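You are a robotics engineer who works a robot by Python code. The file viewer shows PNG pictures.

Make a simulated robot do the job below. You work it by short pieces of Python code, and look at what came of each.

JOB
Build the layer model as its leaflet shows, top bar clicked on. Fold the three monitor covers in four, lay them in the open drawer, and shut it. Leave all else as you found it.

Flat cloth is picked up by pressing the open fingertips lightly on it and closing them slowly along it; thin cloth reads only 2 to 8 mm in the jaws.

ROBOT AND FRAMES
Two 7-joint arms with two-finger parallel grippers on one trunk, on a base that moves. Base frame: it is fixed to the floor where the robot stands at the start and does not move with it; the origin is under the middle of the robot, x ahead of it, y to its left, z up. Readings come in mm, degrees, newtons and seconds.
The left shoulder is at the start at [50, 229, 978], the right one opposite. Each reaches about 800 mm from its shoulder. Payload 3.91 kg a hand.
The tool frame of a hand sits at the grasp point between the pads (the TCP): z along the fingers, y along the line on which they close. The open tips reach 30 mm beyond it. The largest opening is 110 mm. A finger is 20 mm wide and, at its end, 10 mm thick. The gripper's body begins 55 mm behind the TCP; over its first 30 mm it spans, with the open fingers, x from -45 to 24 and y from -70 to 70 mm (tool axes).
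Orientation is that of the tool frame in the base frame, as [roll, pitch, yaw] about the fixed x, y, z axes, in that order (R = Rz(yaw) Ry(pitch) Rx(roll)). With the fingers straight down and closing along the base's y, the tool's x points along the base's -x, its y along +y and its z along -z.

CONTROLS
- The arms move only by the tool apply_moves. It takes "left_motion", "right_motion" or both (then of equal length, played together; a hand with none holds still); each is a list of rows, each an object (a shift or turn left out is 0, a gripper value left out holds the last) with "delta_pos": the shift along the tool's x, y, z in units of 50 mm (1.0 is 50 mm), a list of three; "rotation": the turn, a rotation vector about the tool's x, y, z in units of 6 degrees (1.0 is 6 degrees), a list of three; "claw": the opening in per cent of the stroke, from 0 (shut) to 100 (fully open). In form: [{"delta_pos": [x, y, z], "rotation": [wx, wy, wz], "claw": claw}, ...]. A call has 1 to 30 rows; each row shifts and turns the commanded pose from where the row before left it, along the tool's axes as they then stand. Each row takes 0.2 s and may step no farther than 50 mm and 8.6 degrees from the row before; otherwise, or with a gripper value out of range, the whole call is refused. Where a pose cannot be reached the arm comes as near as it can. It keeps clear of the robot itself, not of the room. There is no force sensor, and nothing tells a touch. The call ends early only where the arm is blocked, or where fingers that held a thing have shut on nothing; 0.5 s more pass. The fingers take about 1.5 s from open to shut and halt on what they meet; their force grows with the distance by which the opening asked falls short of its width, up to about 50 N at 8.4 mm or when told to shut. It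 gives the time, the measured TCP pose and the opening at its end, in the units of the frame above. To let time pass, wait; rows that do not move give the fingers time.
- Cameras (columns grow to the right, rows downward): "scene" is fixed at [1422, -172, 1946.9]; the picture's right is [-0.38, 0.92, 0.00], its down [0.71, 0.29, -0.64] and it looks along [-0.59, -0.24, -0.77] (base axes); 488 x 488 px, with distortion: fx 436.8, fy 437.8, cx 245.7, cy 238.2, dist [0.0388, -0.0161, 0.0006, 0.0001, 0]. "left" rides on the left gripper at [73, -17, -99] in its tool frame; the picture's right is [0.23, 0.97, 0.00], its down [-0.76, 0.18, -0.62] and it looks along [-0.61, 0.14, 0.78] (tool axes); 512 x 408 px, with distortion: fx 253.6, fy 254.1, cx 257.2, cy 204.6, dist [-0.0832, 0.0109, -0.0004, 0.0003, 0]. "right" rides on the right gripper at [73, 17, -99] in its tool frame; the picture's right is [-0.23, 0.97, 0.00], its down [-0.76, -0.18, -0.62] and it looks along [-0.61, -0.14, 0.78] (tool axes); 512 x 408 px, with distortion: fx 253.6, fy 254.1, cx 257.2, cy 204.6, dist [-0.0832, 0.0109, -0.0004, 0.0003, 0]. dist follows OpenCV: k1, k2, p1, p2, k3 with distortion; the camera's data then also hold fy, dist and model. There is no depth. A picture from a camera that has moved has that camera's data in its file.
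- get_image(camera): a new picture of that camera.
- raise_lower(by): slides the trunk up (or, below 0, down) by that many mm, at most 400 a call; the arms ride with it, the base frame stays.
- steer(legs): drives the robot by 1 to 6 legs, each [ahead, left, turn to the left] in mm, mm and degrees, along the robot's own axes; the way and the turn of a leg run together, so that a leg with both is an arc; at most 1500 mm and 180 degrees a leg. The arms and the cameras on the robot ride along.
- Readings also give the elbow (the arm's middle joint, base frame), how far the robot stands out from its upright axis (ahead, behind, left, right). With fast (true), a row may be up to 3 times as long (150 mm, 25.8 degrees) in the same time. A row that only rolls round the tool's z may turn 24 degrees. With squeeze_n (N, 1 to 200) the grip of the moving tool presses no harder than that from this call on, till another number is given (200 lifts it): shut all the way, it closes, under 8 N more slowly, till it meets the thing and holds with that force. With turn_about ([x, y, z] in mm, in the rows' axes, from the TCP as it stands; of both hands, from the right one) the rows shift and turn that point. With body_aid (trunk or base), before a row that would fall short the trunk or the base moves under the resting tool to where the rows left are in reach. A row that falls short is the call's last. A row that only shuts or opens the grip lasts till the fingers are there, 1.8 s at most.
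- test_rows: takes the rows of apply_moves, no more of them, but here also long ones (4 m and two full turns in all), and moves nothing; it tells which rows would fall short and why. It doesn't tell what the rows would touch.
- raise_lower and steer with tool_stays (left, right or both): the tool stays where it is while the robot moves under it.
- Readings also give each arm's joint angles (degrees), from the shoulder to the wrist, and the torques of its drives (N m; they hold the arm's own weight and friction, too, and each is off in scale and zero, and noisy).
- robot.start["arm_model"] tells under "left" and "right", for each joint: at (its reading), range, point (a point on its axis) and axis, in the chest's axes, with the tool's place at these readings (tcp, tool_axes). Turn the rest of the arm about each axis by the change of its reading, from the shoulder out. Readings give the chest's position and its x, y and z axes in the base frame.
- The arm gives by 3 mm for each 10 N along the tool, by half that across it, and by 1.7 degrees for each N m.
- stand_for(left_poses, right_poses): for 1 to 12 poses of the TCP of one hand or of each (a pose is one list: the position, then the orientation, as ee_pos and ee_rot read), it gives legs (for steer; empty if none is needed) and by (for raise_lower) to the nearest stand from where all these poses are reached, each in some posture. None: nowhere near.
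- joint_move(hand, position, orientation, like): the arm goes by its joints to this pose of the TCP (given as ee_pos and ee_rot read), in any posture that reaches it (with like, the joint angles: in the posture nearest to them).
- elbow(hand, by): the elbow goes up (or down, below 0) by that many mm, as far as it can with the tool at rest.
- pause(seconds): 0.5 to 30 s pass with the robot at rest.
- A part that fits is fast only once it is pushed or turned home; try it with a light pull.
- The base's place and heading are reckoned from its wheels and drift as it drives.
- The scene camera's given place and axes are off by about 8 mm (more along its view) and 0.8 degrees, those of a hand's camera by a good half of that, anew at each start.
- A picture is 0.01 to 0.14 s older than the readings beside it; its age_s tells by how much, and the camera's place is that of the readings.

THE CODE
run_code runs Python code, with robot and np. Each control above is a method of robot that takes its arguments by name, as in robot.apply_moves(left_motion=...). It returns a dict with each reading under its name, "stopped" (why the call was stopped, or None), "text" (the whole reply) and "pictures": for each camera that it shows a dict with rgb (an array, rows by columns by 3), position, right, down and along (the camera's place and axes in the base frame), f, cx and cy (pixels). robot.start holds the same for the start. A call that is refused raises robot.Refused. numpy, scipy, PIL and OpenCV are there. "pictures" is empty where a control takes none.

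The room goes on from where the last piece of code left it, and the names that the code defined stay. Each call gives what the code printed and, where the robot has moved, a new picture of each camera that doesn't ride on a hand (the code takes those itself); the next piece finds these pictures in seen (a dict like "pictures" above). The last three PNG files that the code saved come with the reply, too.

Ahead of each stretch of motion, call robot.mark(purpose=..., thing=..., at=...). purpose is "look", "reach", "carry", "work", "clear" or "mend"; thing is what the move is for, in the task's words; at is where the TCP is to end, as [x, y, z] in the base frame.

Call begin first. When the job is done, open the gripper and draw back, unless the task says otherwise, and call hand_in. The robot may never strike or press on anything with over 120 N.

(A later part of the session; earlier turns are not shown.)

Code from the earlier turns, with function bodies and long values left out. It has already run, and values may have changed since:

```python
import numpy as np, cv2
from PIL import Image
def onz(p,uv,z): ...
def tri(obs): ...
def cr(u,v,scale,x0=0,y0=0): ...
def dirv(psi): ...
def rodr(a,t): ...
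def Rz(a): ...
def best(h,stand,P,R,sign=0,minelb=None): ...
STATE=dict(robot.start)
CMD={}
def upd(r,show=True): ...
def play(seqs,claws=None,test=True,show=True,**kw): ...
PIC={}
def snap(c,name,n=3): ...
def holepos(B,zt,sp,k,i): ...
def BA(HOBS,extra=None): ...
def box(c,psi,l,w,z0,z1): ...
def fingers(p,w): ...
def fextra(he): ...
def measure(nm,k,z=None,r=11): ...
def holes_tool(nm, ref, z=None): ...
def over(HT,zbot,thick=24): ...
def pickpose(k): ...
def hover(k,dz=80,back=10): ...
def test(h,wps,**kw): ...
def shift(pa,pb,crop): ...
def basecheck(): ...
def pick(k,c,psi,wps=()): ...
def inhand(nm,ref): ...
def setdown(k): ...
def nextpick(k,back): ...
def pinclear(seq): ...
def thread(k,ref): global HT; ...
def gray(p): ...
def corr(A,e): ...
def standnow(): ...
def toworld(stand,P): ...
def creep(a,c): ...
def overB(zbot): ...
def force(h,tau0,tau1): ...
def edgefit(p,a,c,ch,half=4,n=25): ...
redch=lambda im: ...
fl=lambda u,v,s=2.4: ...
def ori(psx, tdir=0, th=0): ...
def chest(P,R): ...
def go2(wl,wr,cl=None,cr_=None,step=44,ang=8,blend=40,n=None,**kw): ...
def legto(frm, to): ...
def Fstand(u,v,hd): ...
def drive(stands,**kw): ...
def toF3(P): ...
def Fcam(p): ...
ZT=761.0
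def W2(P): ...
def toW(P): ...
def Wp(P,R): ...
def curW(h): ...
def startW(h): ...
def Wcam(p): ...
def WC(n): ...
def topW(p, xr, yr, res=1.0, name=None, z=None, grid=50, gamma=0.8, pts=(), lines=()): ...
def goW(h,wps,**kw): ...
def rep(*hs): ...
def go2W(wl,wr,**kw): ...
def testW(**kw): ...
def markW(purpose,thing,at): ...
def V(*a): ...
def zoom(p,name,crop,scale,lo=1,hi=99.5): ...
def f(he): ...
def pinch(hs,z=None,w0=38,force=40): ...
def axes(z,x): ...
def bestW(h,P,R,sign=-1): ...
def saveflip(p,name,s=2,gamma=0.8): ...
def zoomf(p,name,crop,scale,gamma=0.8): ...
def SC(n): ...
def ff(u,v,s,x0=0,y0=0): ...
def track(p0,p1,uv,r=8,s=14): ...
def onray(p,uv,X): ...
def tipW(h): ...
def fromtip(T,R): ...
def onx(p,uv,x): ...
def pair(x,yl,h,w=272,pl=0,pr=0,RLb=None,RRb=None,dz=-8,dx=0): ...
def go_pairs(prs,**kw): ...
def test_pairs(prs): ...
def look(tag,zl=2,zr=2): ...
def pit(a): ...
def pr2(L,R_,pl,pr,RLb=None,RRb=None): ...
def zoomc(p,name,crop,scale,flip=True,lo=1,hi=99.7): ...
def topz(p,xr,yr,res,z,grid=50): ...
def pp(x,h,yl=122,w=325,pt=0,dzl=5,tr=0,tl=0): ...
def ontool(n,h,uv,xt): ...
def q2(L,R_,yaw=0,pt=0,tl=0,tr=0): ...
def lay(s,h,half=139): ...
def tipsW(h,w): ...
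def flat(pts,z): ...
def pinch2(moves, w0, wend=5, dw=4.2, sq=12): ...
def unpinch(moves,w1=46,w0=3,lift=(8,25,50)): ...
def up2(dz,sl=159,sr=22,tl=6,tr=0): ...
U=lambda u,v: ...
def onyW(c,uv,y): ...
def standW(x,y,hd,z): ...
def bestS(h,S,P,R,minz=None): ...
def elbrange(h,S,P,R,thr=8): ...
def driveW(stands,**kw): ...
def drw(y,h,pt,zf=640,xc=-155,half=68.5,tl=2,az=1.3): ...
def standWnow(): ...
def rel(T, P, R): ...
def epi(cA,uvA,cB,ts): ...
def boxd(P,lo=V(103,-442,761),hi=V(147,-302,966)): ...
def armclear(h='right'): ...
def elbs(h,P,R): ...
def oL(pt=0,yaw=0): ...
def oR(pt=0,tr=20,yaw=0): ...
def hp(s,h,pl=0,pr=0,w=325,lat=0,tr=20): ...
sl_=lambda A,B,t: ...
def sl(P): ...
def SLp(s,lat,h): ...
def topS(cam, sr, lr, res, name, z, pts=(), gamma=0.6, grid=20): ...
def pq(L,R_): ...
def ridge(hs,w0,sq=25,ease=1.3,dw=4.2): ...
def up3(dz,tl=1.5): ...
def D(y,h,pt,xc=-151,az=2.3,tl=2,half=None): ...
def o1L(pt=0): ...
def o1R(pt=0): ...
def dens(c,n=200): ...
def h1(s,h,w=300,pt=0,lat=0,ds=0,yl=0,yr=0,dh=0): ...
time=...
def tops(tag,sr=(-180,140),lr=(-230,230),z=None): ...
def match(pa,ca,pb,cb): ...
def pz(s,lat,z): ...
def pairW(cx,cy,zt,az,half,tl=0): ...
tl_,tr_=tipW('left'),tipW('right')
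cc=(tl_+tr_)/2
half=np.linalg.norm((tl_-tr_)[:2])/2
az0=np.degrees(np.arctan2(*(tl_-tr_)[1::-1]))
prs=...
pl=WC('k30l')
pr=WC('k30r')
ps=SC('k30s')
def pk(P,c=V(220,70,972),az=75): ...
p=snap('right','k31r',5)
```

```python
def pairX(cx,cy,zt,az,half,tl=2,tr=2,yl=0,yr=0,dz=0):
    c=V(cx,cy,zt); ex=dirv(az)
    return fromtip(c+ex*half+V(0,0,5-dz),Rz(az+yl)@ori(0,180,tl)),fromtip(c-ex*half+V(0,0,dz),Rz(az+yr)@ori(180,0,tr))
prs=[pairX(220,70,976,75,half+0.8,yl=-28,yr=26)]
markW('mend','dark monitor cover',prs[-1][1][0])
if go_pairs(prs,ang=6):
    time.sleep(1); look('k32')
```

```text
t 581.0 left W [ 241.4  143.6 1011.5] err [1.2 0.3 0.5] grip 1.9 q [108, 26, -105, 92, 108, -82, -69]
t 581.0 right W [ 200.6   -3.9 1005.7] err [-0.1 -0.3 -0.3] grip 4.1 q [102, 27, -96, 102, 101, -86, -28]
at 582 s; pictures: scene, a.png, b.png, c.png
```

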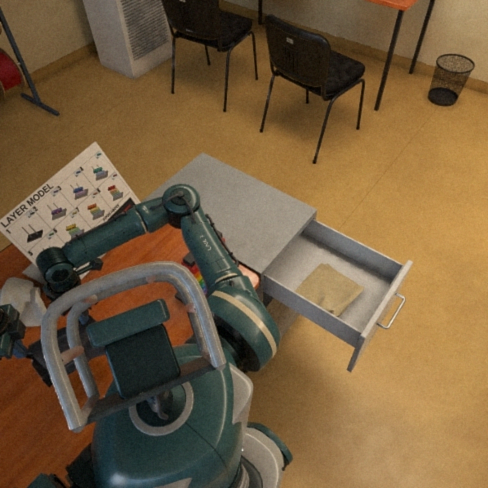

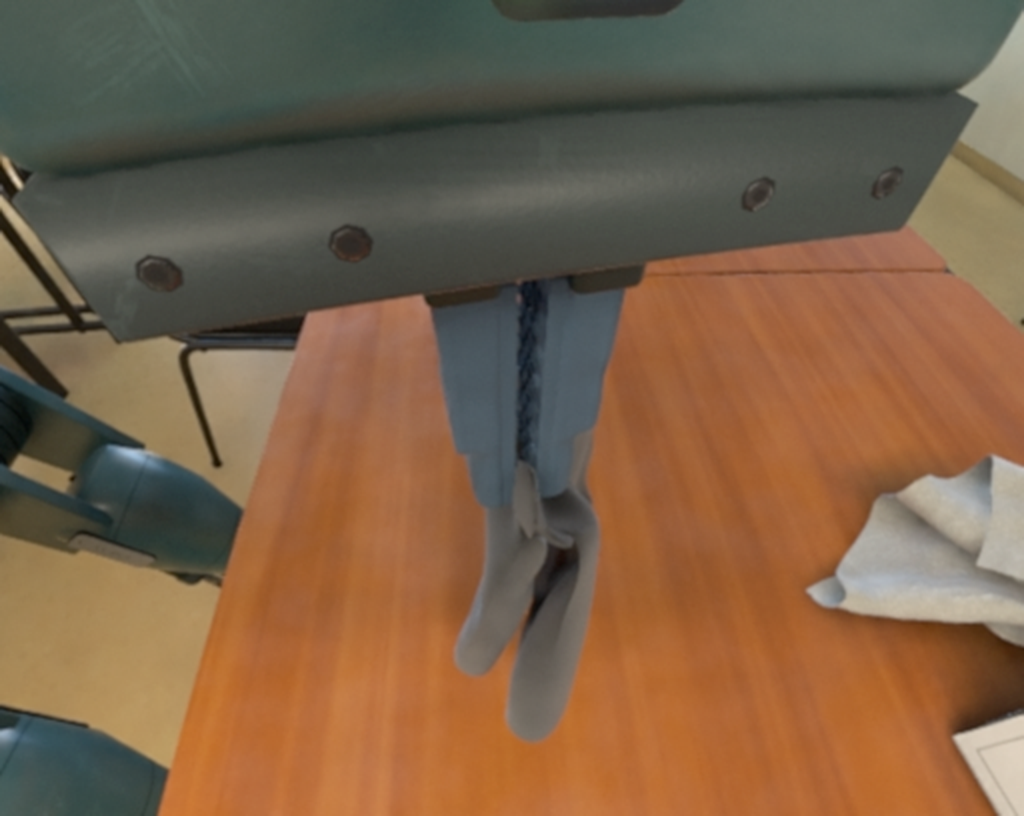

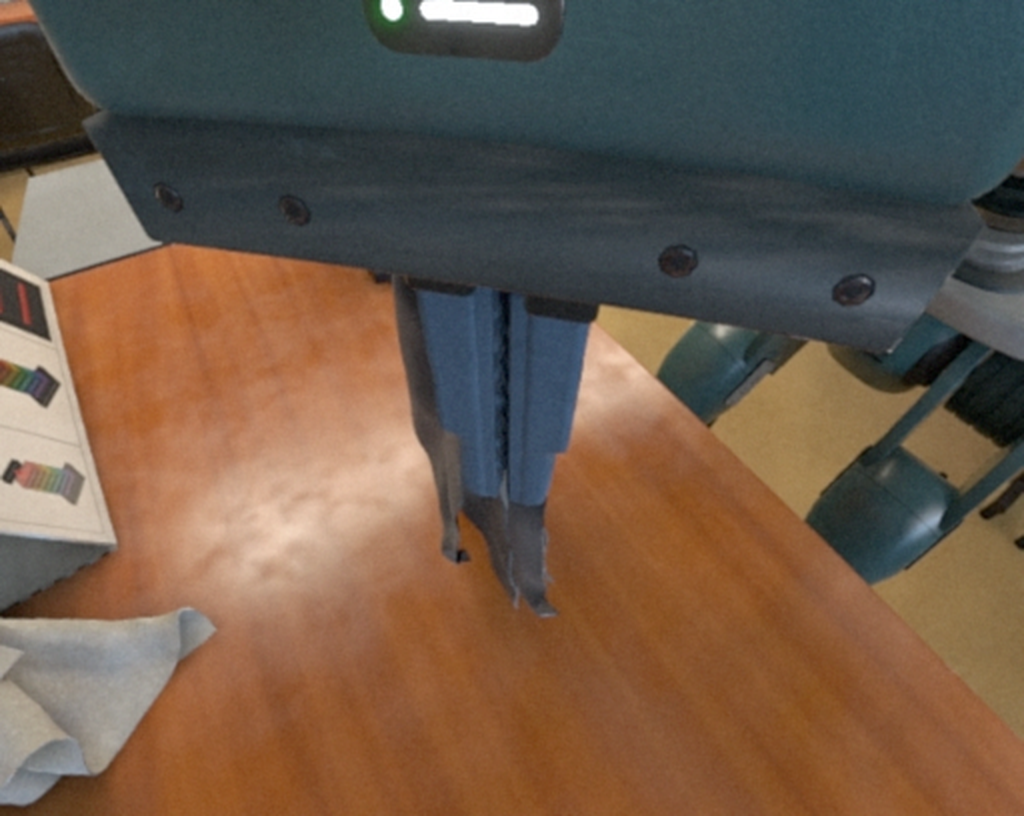

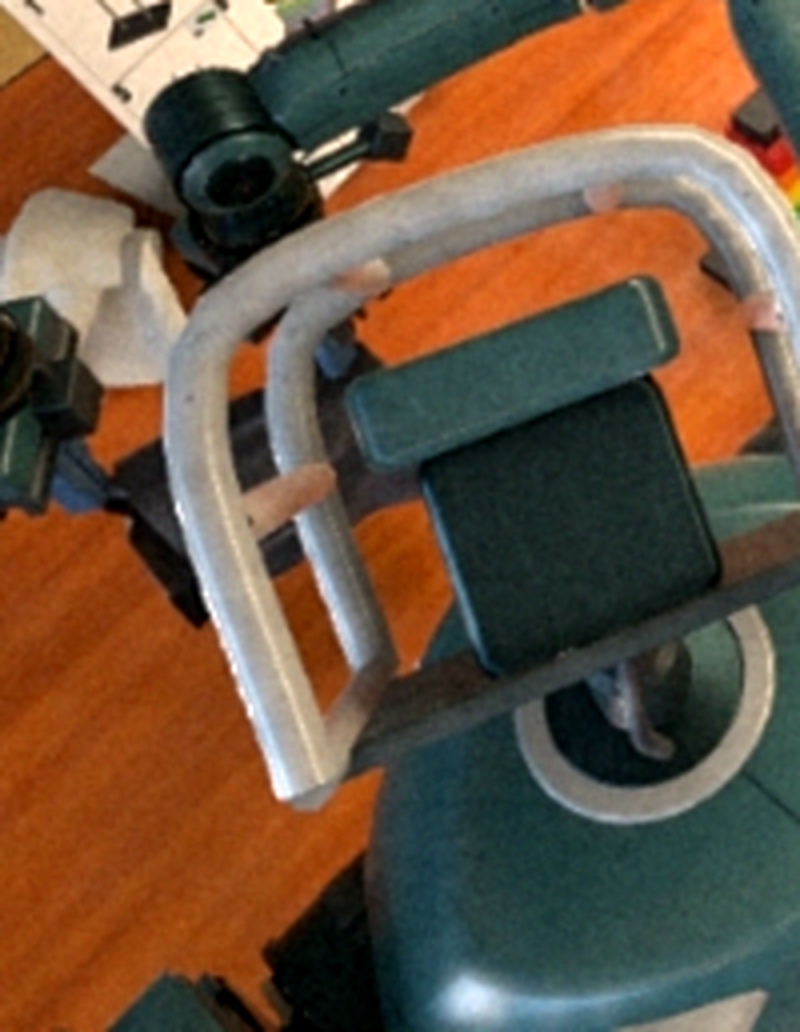

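```python
pl2=WC('k32l'); pr2=WC('k32r'); c2=V(220,70,976)
for dz in (-130,-150,-170,-190):
    print(dz,[pk(onz(pl2,ff(*uv,2),976+dz),c2) for uv in [(555,615),(517,606),(550,580),(457,563),(445,552),(413,425)]],[pk(onz(pr2,ff(*uv,2),976+dz),c2) for uv in [(475,675),(530,740)]])
pl2s=dict(pl2,position=np.array(pl2['position'])-V(0,0,4))
X,res=tri([(pl,ff(502,545,2)),(pl2s,ff(457,563,2))]); print(pk(X),res)
X,res=tri([(pl,ff(550,643,2)),(pl2s,ff(555,615,2))]); print(pk(X),res)
X,res=tri([(pr2,ff(530,735,2)),(pl2,ff(413,425,2))]); print(pk(X,c2),res)
p=snap('left','k33l',5); zoomf(p,'a.png',(180,130,320,330),5,0.55)
p=snap('right','k33r',5); zoomf(p,'b.png',(190,190,330,380),5,0.6)
```

```text
-130 [[80.0, 24.0, -130.0], [71.0, 7.0, -130.0], [62.0, 28.0, -130.0], [40.0, -18.0, -130.0], [33.0, -23.0, -130.0], [-60.0, -28.0, -130.0]] [[-104.0, 13.0, -130.0], [-125.0, -18.0, -130.0]]
-150 [[74.0, 28.0, -150.0], [64.0, 9.0, -150.0], [55.0, 32.0, -150.0], [32.0, -18.0, -150.0], [23.0, -23.0, -150.0], [-77.0, -28.0, -150.0]] [[-100.0, 15.0, -150.0], [-122.0, -18.0, -150.0]]
-170 [[69.0, 32.0, -170.0], [58.0, 12.0, -170.0], [48.0, 36.0, -170.0], [23.0, -17.0, -170.0], [14.0, -23.0, -170.0], [-93.0, -29.0, -170.0]] [[-97.0, 17.0, -170.0], [-120.0, -18.0, -170.0]]
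-190 [[63.0, 36.0, -190.0], [51.0, 14.0, -190.0], [41.0, 39.0, -190.0], [14.0, -17.0, -190.0], [4.0, -23.0, -190.0], [-109.0, -29.0, -190.0]] [[-93.0, 20.0, -190.0], [-118.0, -18.0, -190.0]]
[14.0, -17.0, -184.0] [array([ 0.5, -1.6]), array([0.1, 1.7])]
[82.0, 24.0, -126.0] [array([-0.1,  0.9]), array([-0.2, -0.8])]
[-115.0, -23.0, -196.0] [array([-5.4, -1.2]), array([-3.6,  0.7])]
at 582 s; pictures: a.png, b.png
```

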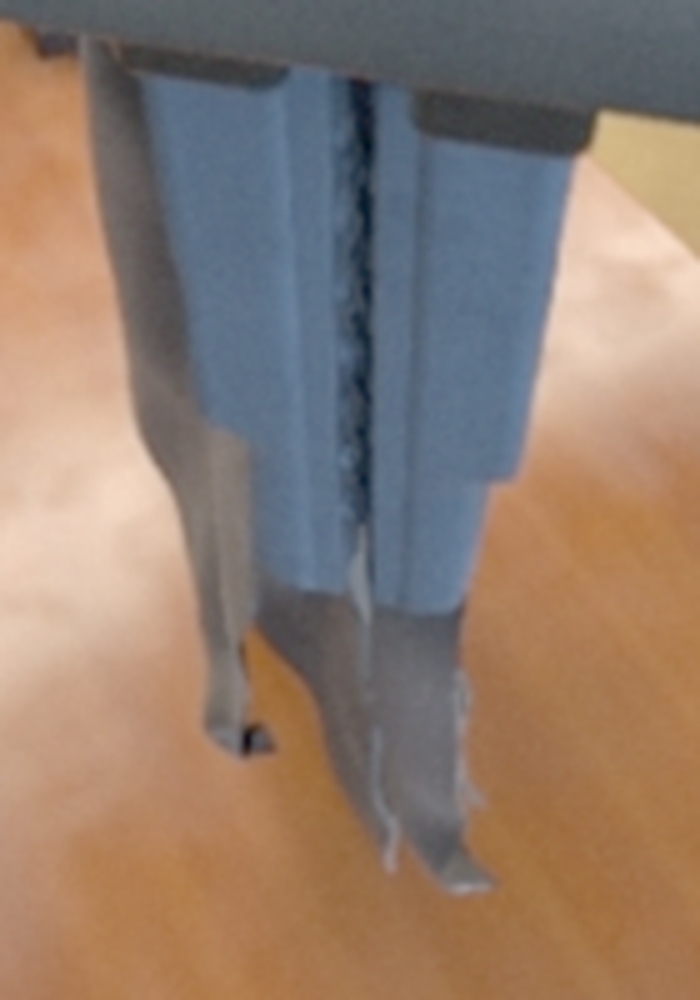

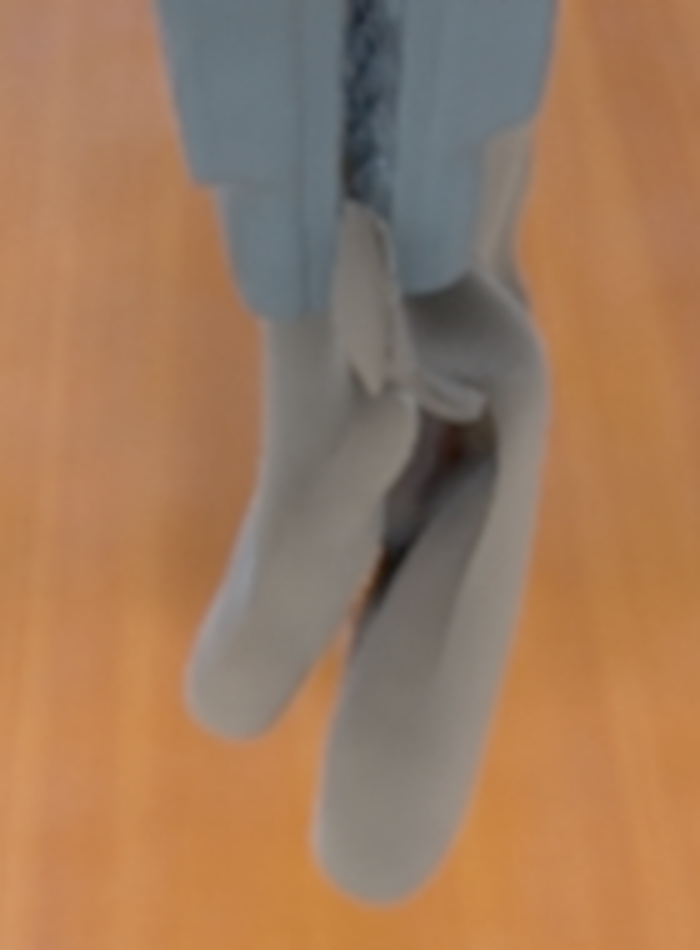

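```python
markW('carry','dark monitor cover',V(-151,-608,710))
r=driveW([(-420,40,-25),(-395,-218,-73)])
print(r['stopped']); upd(r,False); CMD.clear()
rep('left','right'); print(STATE['chest position'])
time.sleep(1)
look('k34')
pl=WC('k34l'); pr=WC('k34r')
a=topW(pl,(-420,100),(-900,-480),0.8,None,z=730,gamma=0.7); b=topW(pr,(-420,100),(-900,-480),0.8,None,z=730,gamma=0.8)
Image.fromarray(np.hstack([a,b])).save('c.png')
```

```text
legs [[-182.0, -66.0, -25.0], [217.0, -155.0, -48.0]]
t 586.2 None F [308.6 412.4] hd -159.1 [1039.4, -121.0, -172.7] [530.0, 300.0, 410.0, 410.0]
W stand [-396. -217. 1148.] -71.5
None
t 586.2 left W [-168.1 -636.4 1011.6] err [0. 0. 0.] grip 1.9 q [108, 26, -105, 93, 108, -82, -69]
t 586.2 right W [-320.3 -645.7 1005.9] err [0. 0. 0.] grip 3.7 q [102, 27, -96, 102, 101, -86, -28]
[1040.9, -121.7, 1148.5]
at 588 s; pictures: scene, a.png, b.png, c.png
```

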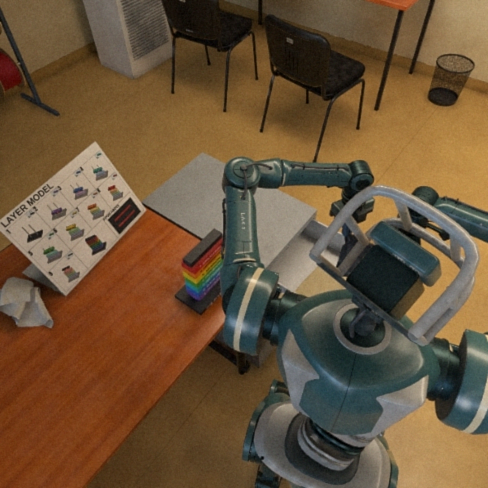

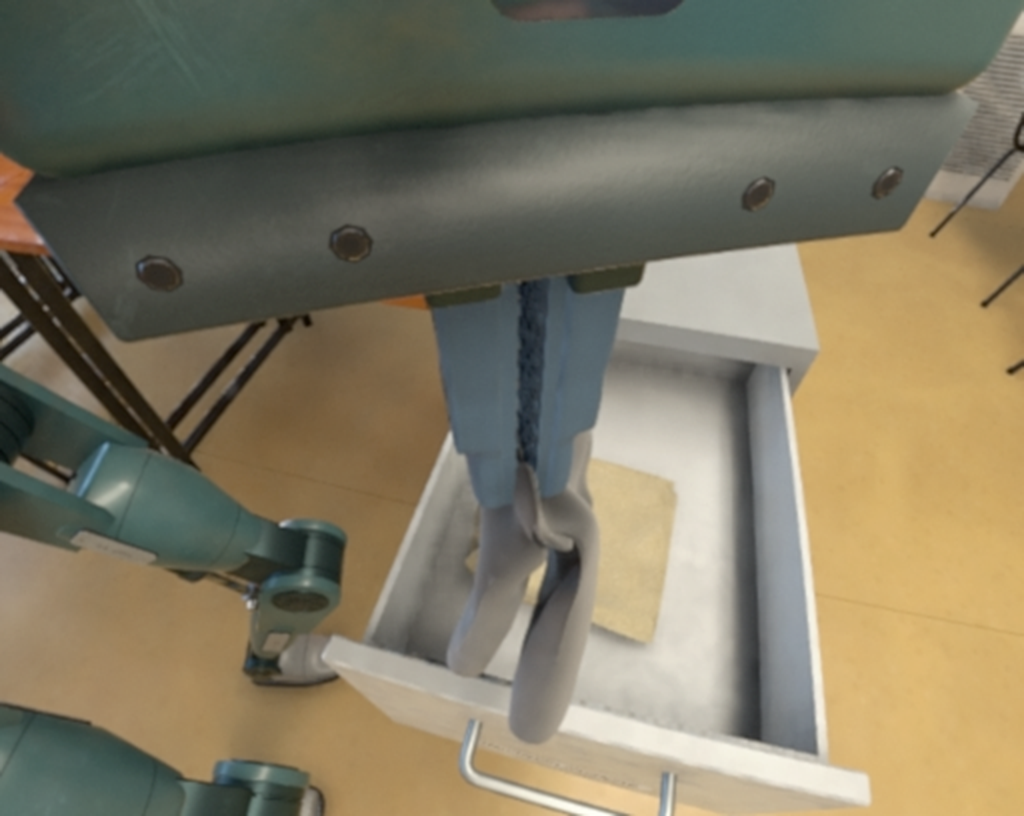

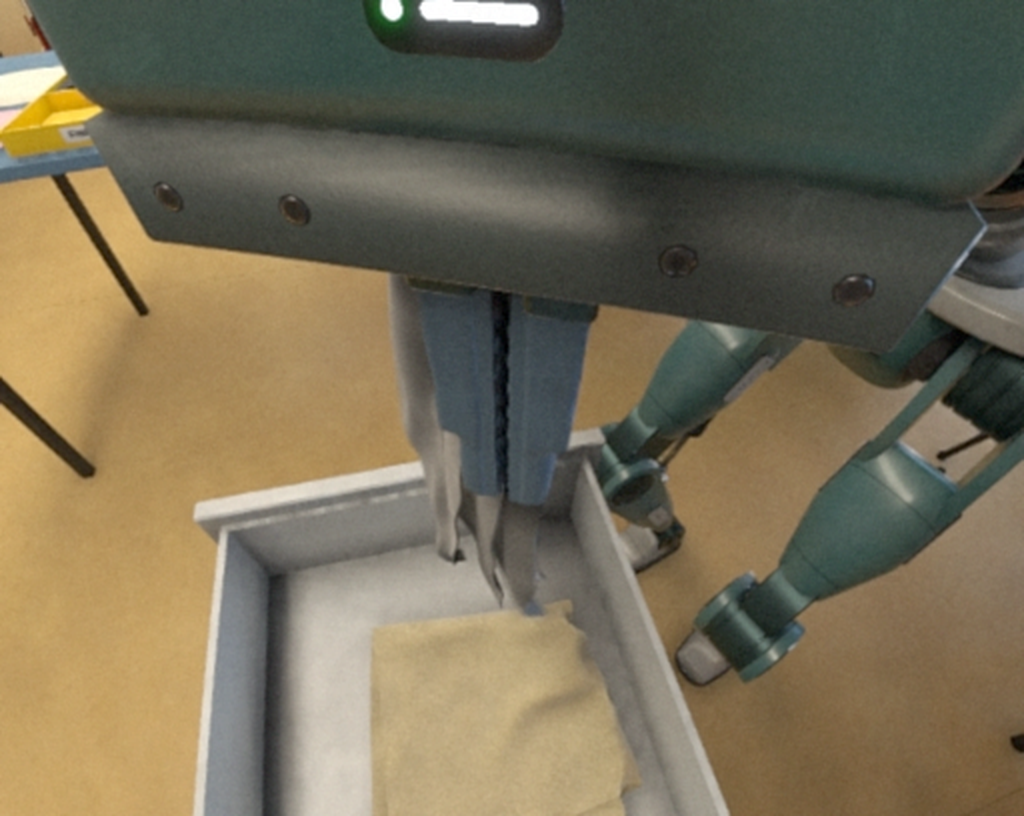

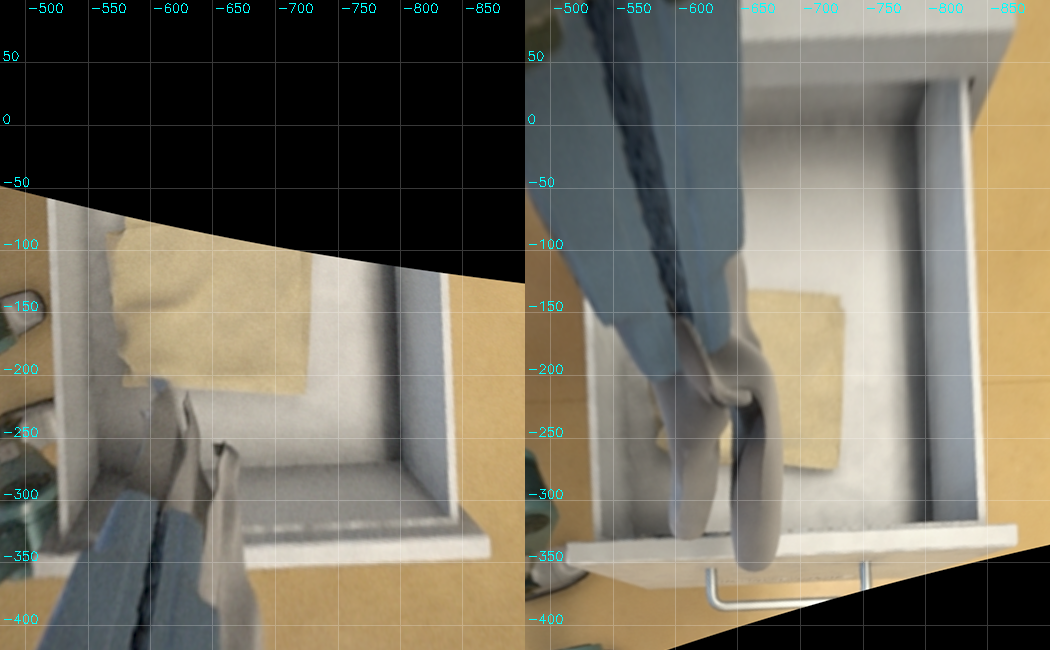

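```python
def D2(y,h,pt,xc=-146,az=2.4,yl=0,yr=0,hf=None,tl=2):
    hf=half+0.8 if hf is None else hf
    Pm=rodr(V(-1,0,0),np.radians(pt)); c=V(xc,y,640+h); ex=dirv(az)
    return fromtip(c+ex*hf+V(0,0,5),Rz(az)@Pm@Rz(yl)@ori(0,180,tl)),fromtip(c-ex*hf,Rz(az)@Pm@Rz(yr)@ori(180,0,tl))
print([onz(pl,ff(*uv,2),646).round() for uv in [(372,628),(570,602),(640,785)]],[onz(pr,ff(*uv,2),646).round() for uv in [(676,485),(653,642),(467,562)]])
print(onz(pr,ff(818,350,2),760),onz(pr,ff(818,350,2),770))
pre=[D2(-670,322,6,xc=-205,yl=-26,yr=25),D2(-715,300,14,xc=-165,yl=-22,yr=23),D2(-760,255,23,yl=-18,yr=20),D2(-792,205,28,yl=-15,yr=18)]
lay=[D2(-793,182,30,yl=-15,yr=18),D2(-762,153,26,yl=-12,yr=15),D2(-710,114,18,yl=-8,yr=10),D2(-664,77,9,yl=-4,yr=5),D2(-630,50,2)]
prs=pre+lay+[D2(-608,34,0)]
print(testW(left=[a for a,b in prs],right=[b for a,b in prs]))
```

```text
[array([-243., -739.,  646.]), array([-233., -561.,  646.]), array([ -85., -546.,  646.])] [array([ -81., -749.,  646.]), array([-245., -745.,  646.]), array([-222., -568.,  646.])]
[  38.4 -854.5  760. ] [  25.6 -849.   770. ]
every row is in reach
at 589 s; pictures: scene
```

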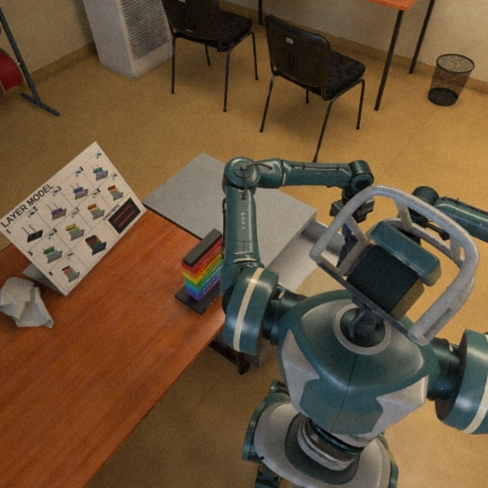

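```python
pre=[D2(-670,322,6,xc=-205,yl=-26,yr=25),D2(-715,300,14,xc=-165,yl=-22,yr=23),D2(-758,255,23,yl=-18,yr=20),D2(-786,205,28,yl=-15,yr=18)]
lay=[D2(-785,182,30,yl=-15,yr=18),D2(-755,153,26,yl=-12,yr=15),D2(-704,114,18,yl=-8,yr=10),D2(-658,77,9,yl=-4,yr=5),D2(-626,52,3,yl=-1,yr=1)]
markW('carry','dark monitor cover',D2(-602,34,0)[1][0])
if go_pairs(pre+lay,step=28,ang=5,blend=15):
    look('k35')
    pl=WC('k35l'); pr=WC('k35r')
    a=topW(pl,(-330,30),(-830,-510),0.6,None,z=655,gamma=0.6); b=topW(pr,(-330,30),(-830,-510),0.6,None,z=655,gamma=0.7)
    Image.fromarray(np.hstack([a,b])).save('c.png')
```

```text
t 593.0 left W [ -70.  -621.   726.3] err [-0.   0.2 -0.6] grip 1.9 q [79, 32, -117, 81, 84, -52, -53]
t 593.0 right W [-221.8 -627.8  721.8] err [ 0.3 -0.2 -0.1] grip 3.7 q [71, 2, -110, 71, 74, -63, 0]
at 593 s; pictures: scene, a.png, b.png, c.png
```

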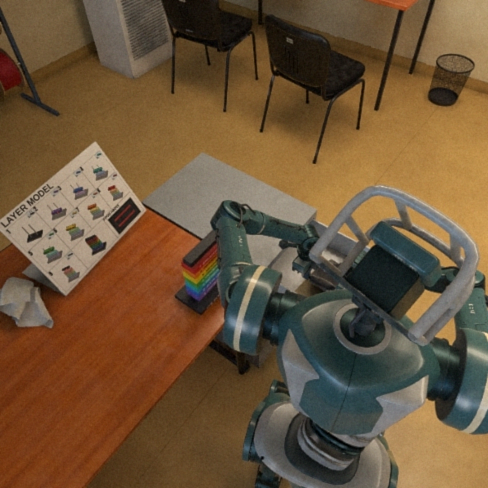

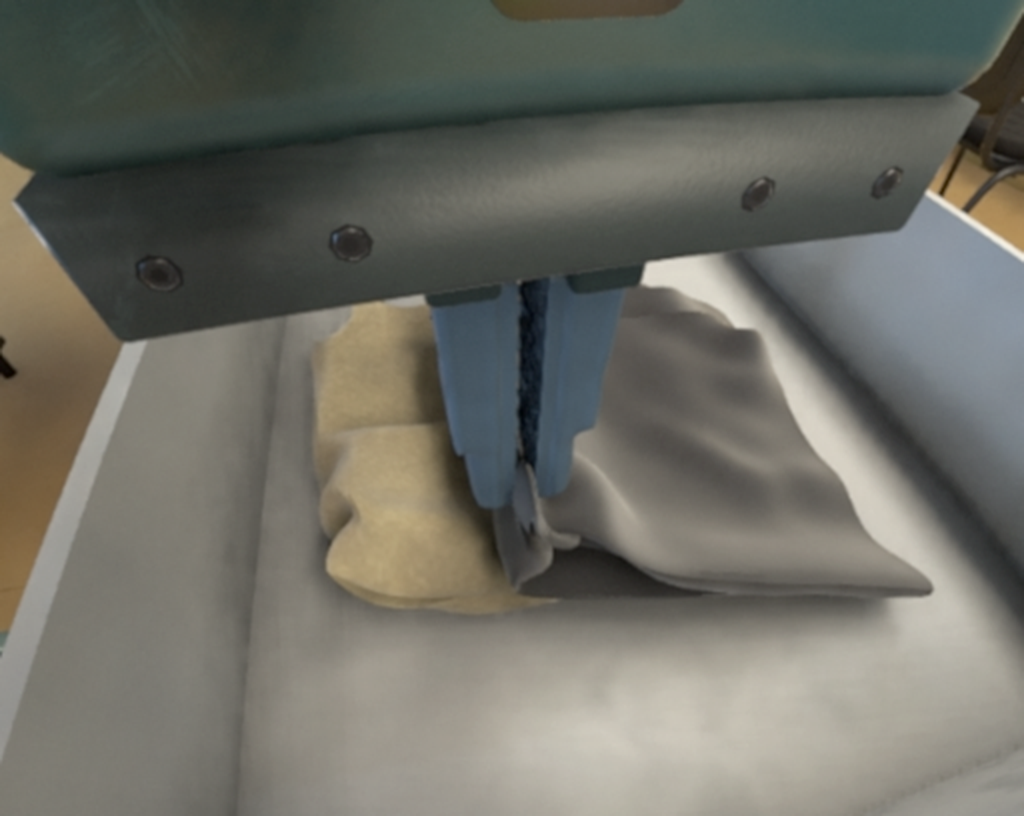

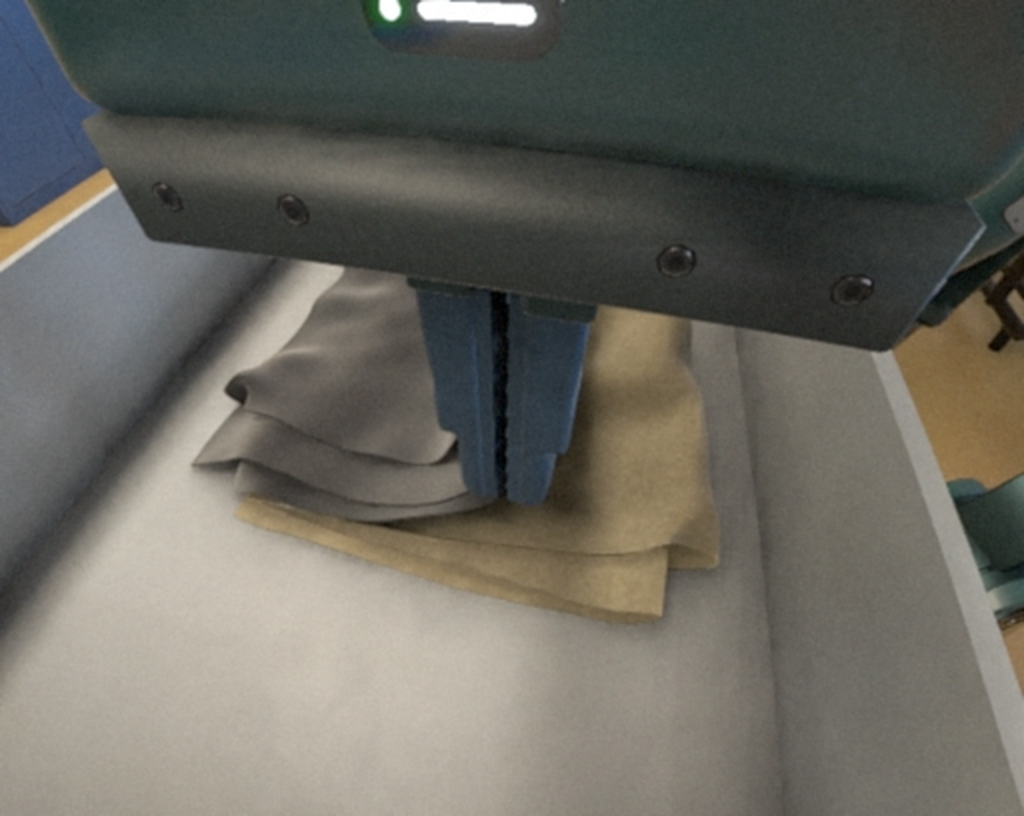

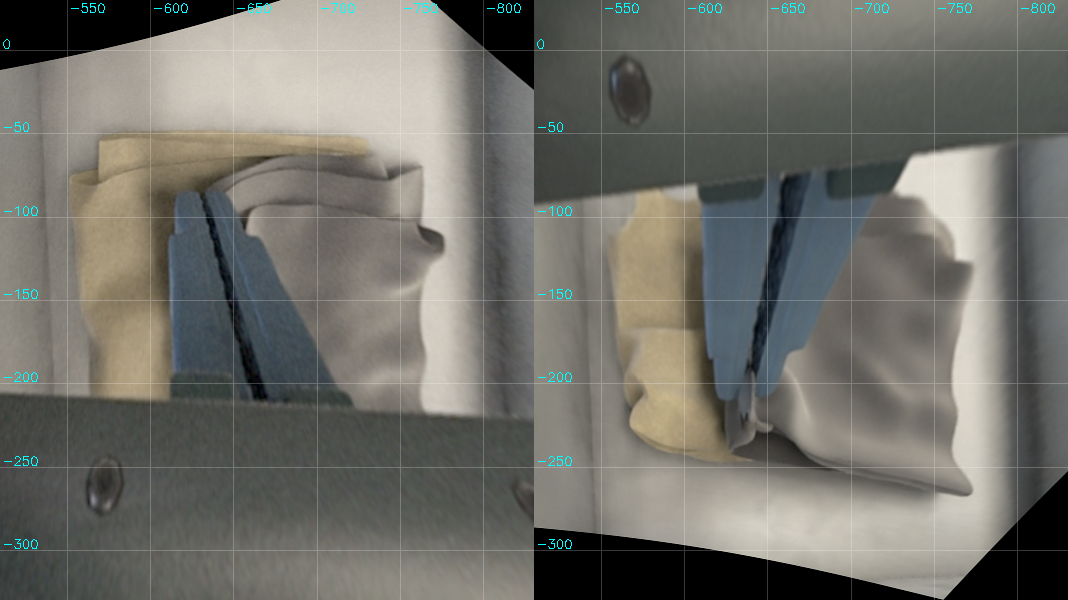

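```python
prs=[D2(-611,38,1),D2(-602,30,0)]
if go_pairs(prs,step=14,blend=8):
    markW('clear','dark monitor cover',D2(-596,170,0)[1][0])
    ys=[(-601,30,12),(-599,30,22),(-596,30,31),(-596,31,32),(-596,45,32),(-596,75,32),(-598,115,32),(-602,150,32),(-604,165,32)]
    pp=[D2(y,h,0) for y,h,w in ys]; ws=[w for y,h,w in ys]
    play({'left':[Wp(*a) for a,b in pp],'right':[Wp(*b) for a,b in pp]},{'left':ws,'right':ws},show=False); rep('left','right')
    look('k36')
    pl=WC('k36l'); pr=WC('k36r')
    a=topW(pl,(-330,30),(-830,-510),0.6,None,z=655,gamma=0.6); b=topW(pr,(-330,30),(-830,-510),0.6,None,z=655,gamma=0.7)
    Image.fromarray(np.hstack([a,b])).save('c.png')
```

```text
t 595.0 left W [ -70.  -598.6  705.3] err [-0.1  0.2  0.3] grip 1.9 q [76, 32, -118, 81, 84, -52, -53]
t 595.0 right W [-221.3 -604.8  700.2] err [0.8 0.4 0.2] grip 3.7 q [68, 1, -110, 69, 74, -62, 1]
t 598.1 left W [ -70.3 -600.7  839.8] err [-0.4  0.1 -0.2] grip 31.1 q [93, 40, -116, 96, 91, -64, -50]
t 598.1 right W [-221.6 -606.2  834.8] err [ 0.5  1.  -0.2] grip 31.4 q [82, 7, -103, 86, 83, -74, 7]
at 598 s; pictures: scene, a.png, b.png, c.png
```

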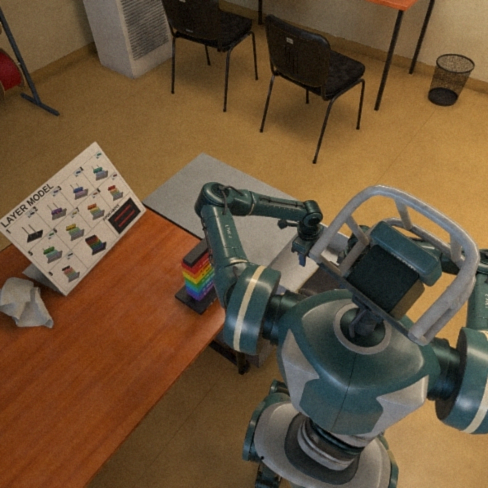

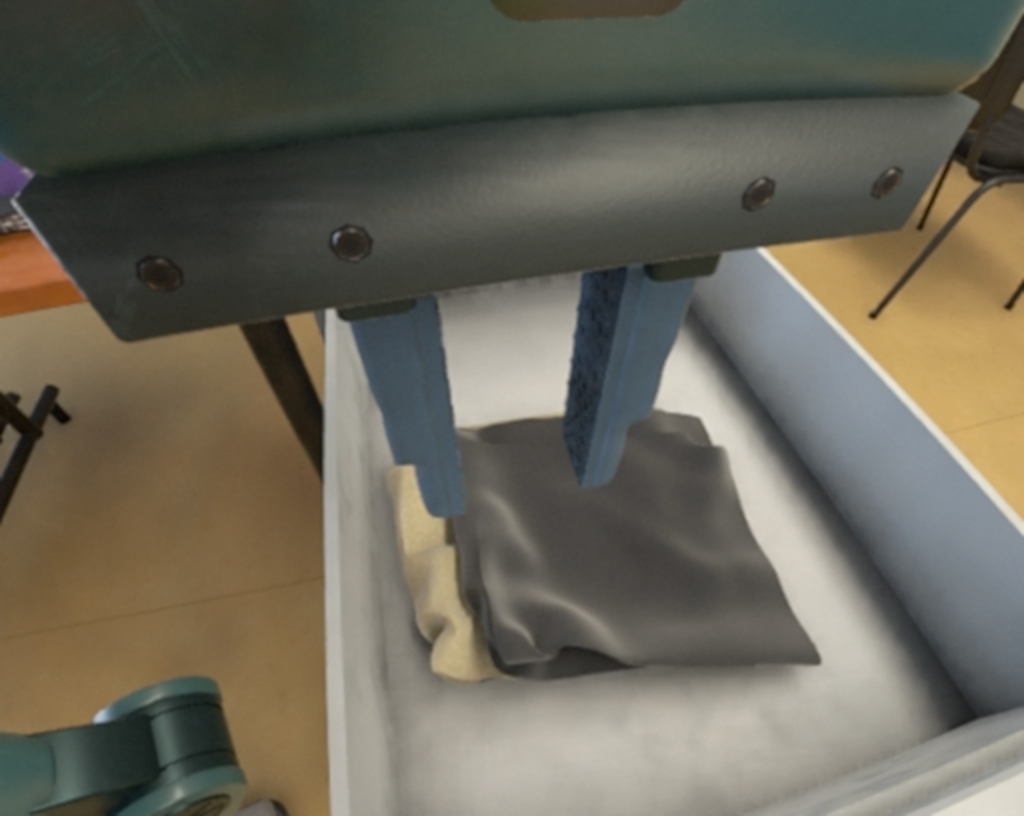

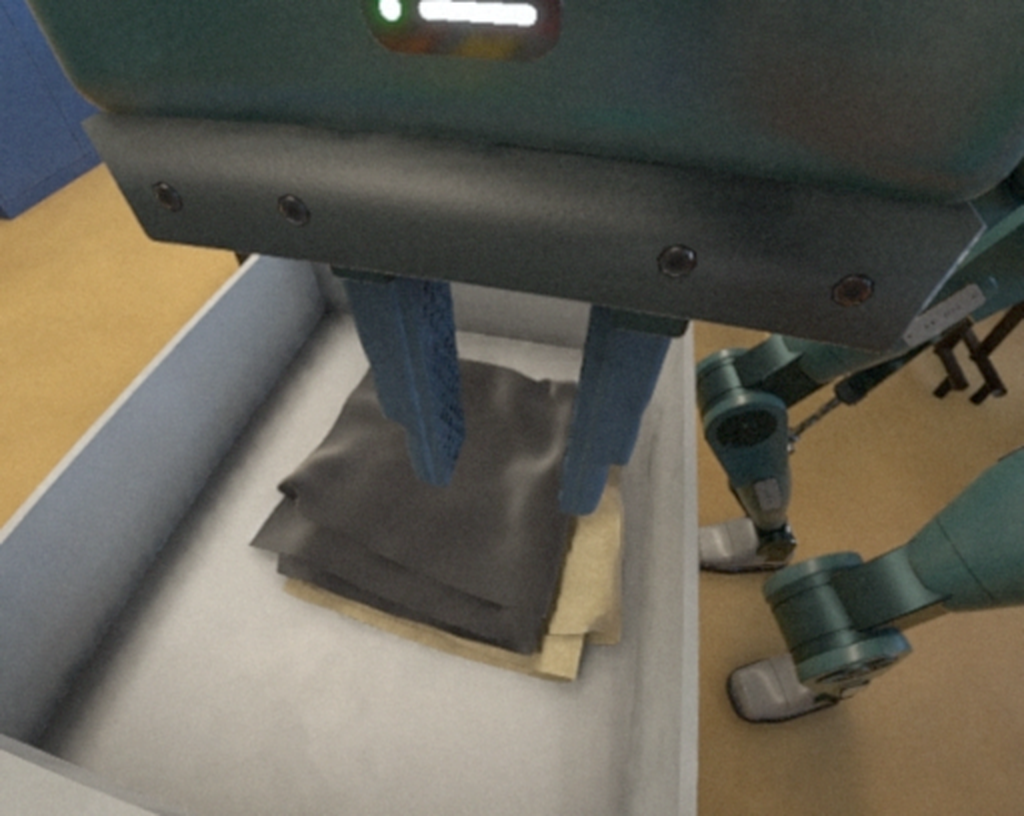

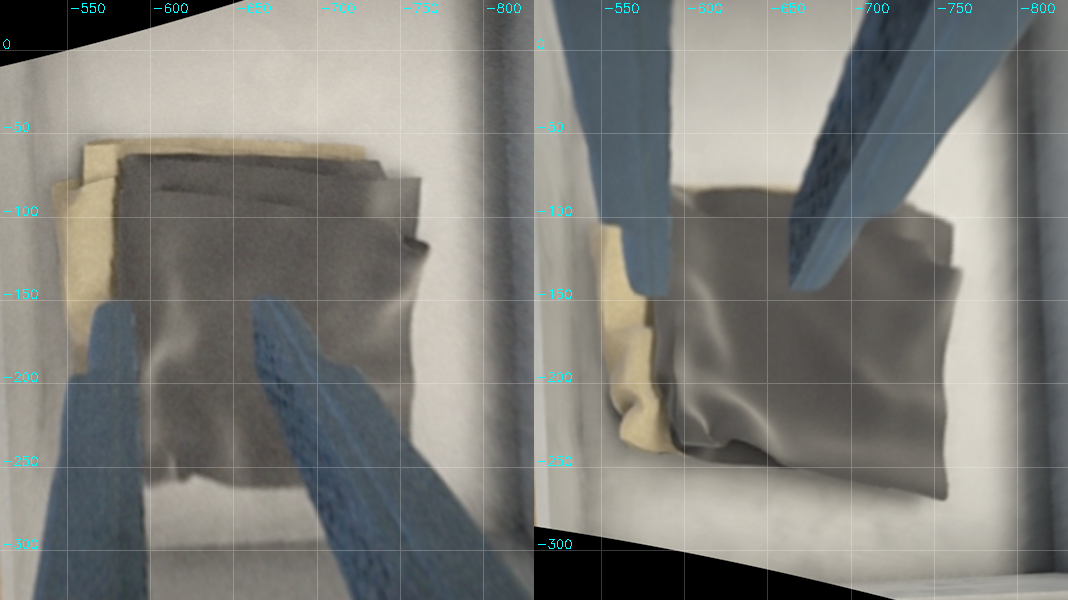

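```python
ims=[topW(WC(n),(380,720),(-90,150),0.6,None,z=ZT+8,gamma=1.2,grid=50) for n in ('k21r','k32r','k0l')]
Image.fromarray(np.hstack(ims)).save('a.png')
def crop(n,box,s):
    a=PIC[n]['rgb'][::-1,::-1][box[1]:box[3],box[0]:box[2]]
    return np.array(Image.fromarray(a).resize((int(a.shape[1]*s),int(a.shape[0]*s)),Image.LANCZOS))
b=np.vstack([np.hstack([crop('k25l',(0,258,125,408),4),crop('k24r',(345,258,470,408),4)]),np.hstack([crop('k2l',(15,160,140,290),4),crop('k30r',(355,140,480,270),4)])])
Image.fromarray(b).save('b.png')
c=np.vstack([np.hstack([crop('k31l',(0,190,155,310),3.6),crop('k33r',(357,210,512,330),3.6)]),np.hstack([crop('k1l',(15,210,170,330),3.6),crop('k21r',(215,288,370,408),3.6)])])
Image.fromarray(c).save('c.png')
```

```text
at 598 s; pictures: a.png, b.png, c.png
```

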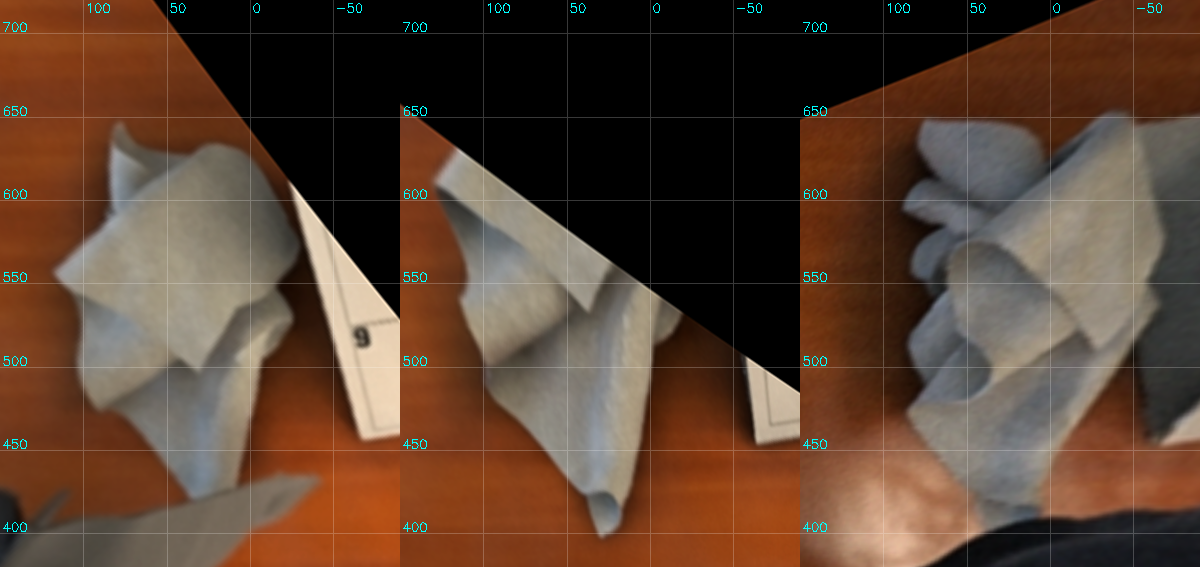

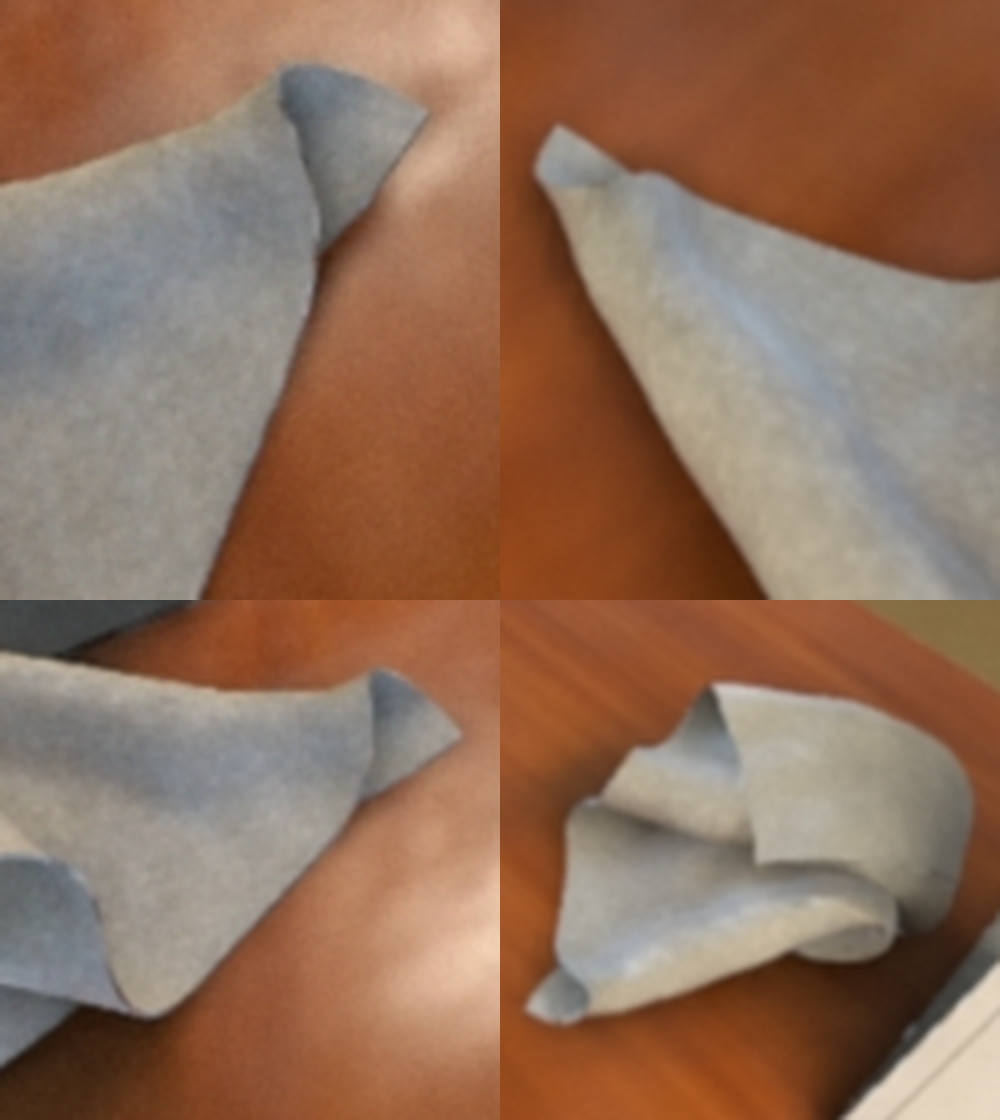

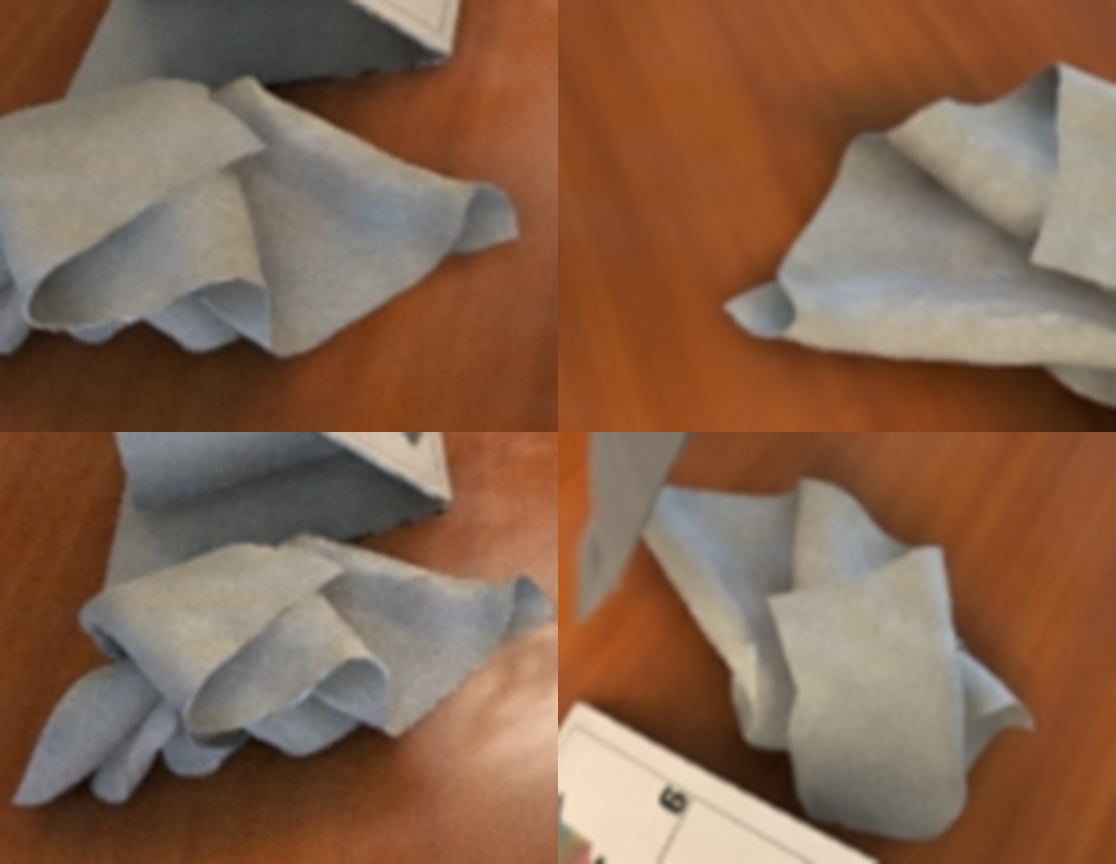

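```python
def cf(n,box,s,u,v): return (WC(n),ff(u,v,s,box[0],box[1]))
oT=[cf('k31l',(0,190),3.6,265,149),cf('k33r',(357,210),3.6,1031-558,259),cf('k1l',(15,210),3.6,343,567-432),cf('k21r',(215,288),3.6,769-558,596-432),cf('k30r',(355,140),4,755-500,862-600)]
print('T',tri(oT))
oN=[cf('k31l',(0,190),3.6,518,238),cf('k33r',(357,210),3.6,724-558,306),cf('k25l',(0,258),4,429,110),cf('k24r',(345,258),4,559-500,125),cf('k2l',(15,160),4,463,737-600),cf('k30r',(355,140),4,527-500,1008-600)]
print('N',tri(oN))
for st in [(-232,65),(-232,30),(-225,20)]:
    s_=standW(st[0],st[1],0,STATE['chest position'][2])
    for th in (25,35):
        sc,q,El,W_=best('left',s_,*Wp(*fromtip(V(420,28,768),ori(180,-10,th))),sign=-1); print(st,th,round(float(sc)),None if q is None else q.round())
```

```text
T (array([487.9,  20.7, 814.5]), [array([-0.8,  2.2]), array([-0.3, -0.5]), array([ 0.7, -1.6]), array([-0.3,  1.2]), array([-0.1, -0.2])])
N (array([402. ,  32.7, 760.9]), [array([0.4, 1.1]), array([ 0.6, -0.2]), array([ 1.7, -1.1]), array([-1.1,  0.9]), array([ 0.5, -0.3]), array([ 1.2, -0.9])])
(-232, 65) 25 12 [ 63. -10. -65.  33.  37. -61.  44.]
(-232, 65) 35 20 [ 59.  -3. -72.  48.  30. -57.  57.]
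(-232, 30) 25 17 [ 57.  -5. -53.  43.  27. -66.  40.]
(-232, 30) 35 24 [ 53.   1. -60.  55.  22. -60.  50.]
(-225, 20) 25 20 [ 55.  -2. -52.  48.  27. -68.  41.]
(-225, 20) 35 26 [ 50.   3. -57.  60.  20. -62.  49.]
at 598 s; pictures: none, as the robot has not moved
```

```python
def relW(P,R):
    x,y,hd=standWnow(); return (V(x,y,0)+Rz(hd)@np.array(P,float),Rz(hd)@R)
wl=[relW(V(460,180,930),ori(95)),relW(V(450,130,1050),ori(150,0,10))]
wr=[relW(V(420,10,930),ori(255)),relW(V(400,-130,1050),ori(265))]
print(testW(left=wl,right=wr))
markW('reach','white monitor cover',V(405,30,795))
if go2W(wl,wr,cl=34,cr_=36):
    r=driveW([(-400,10,-28),(-232,30,0)]); print(r['stopped']); upd(r,False); CMD.clear()
    rep('left','right'); print(STATE['chest position'])
    look('w0')
```

```text
every row is in reach
t 601.0 left W [-129.9 -602.3 1050.1] err [0.3 0.6 0.1] grip 34.0 q [118, 37, -107, 108, 101, -80, 39]
t 601.0 right W [-392.3 -637.1 1050.1] err [0.3 0.7 0.1] grip 36.3 q [103, 39, -88, 112, 103, -96, -12]
legs [[-180.0, 147.0, 44.0], [160.0, 61.0, 28.0]]
t 605.1 None F [555.  254.6] hd -89.5 [1242.6, -333.2, -103.2] [490.0, 300.0, 460.0, 470.0]
W stand [-228.   22. 1148.] -1.9
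None
t 605.1 left W [ 225.5  137.8 1050. ] err [0. 0. 0.] grip 34.0 q [117, 37, -107, 108, 101, -80, 39]
t 605.1 right W [ 167.2 -119.3 1050.2] err [0. 0. 0.] grip 36.3 q [103, 39, -88, 112, 103, -96, -11]
[1243.3, -333.0, 1147.7]
at 605 s; pictures: scene, a.png, b.png, c.png
```

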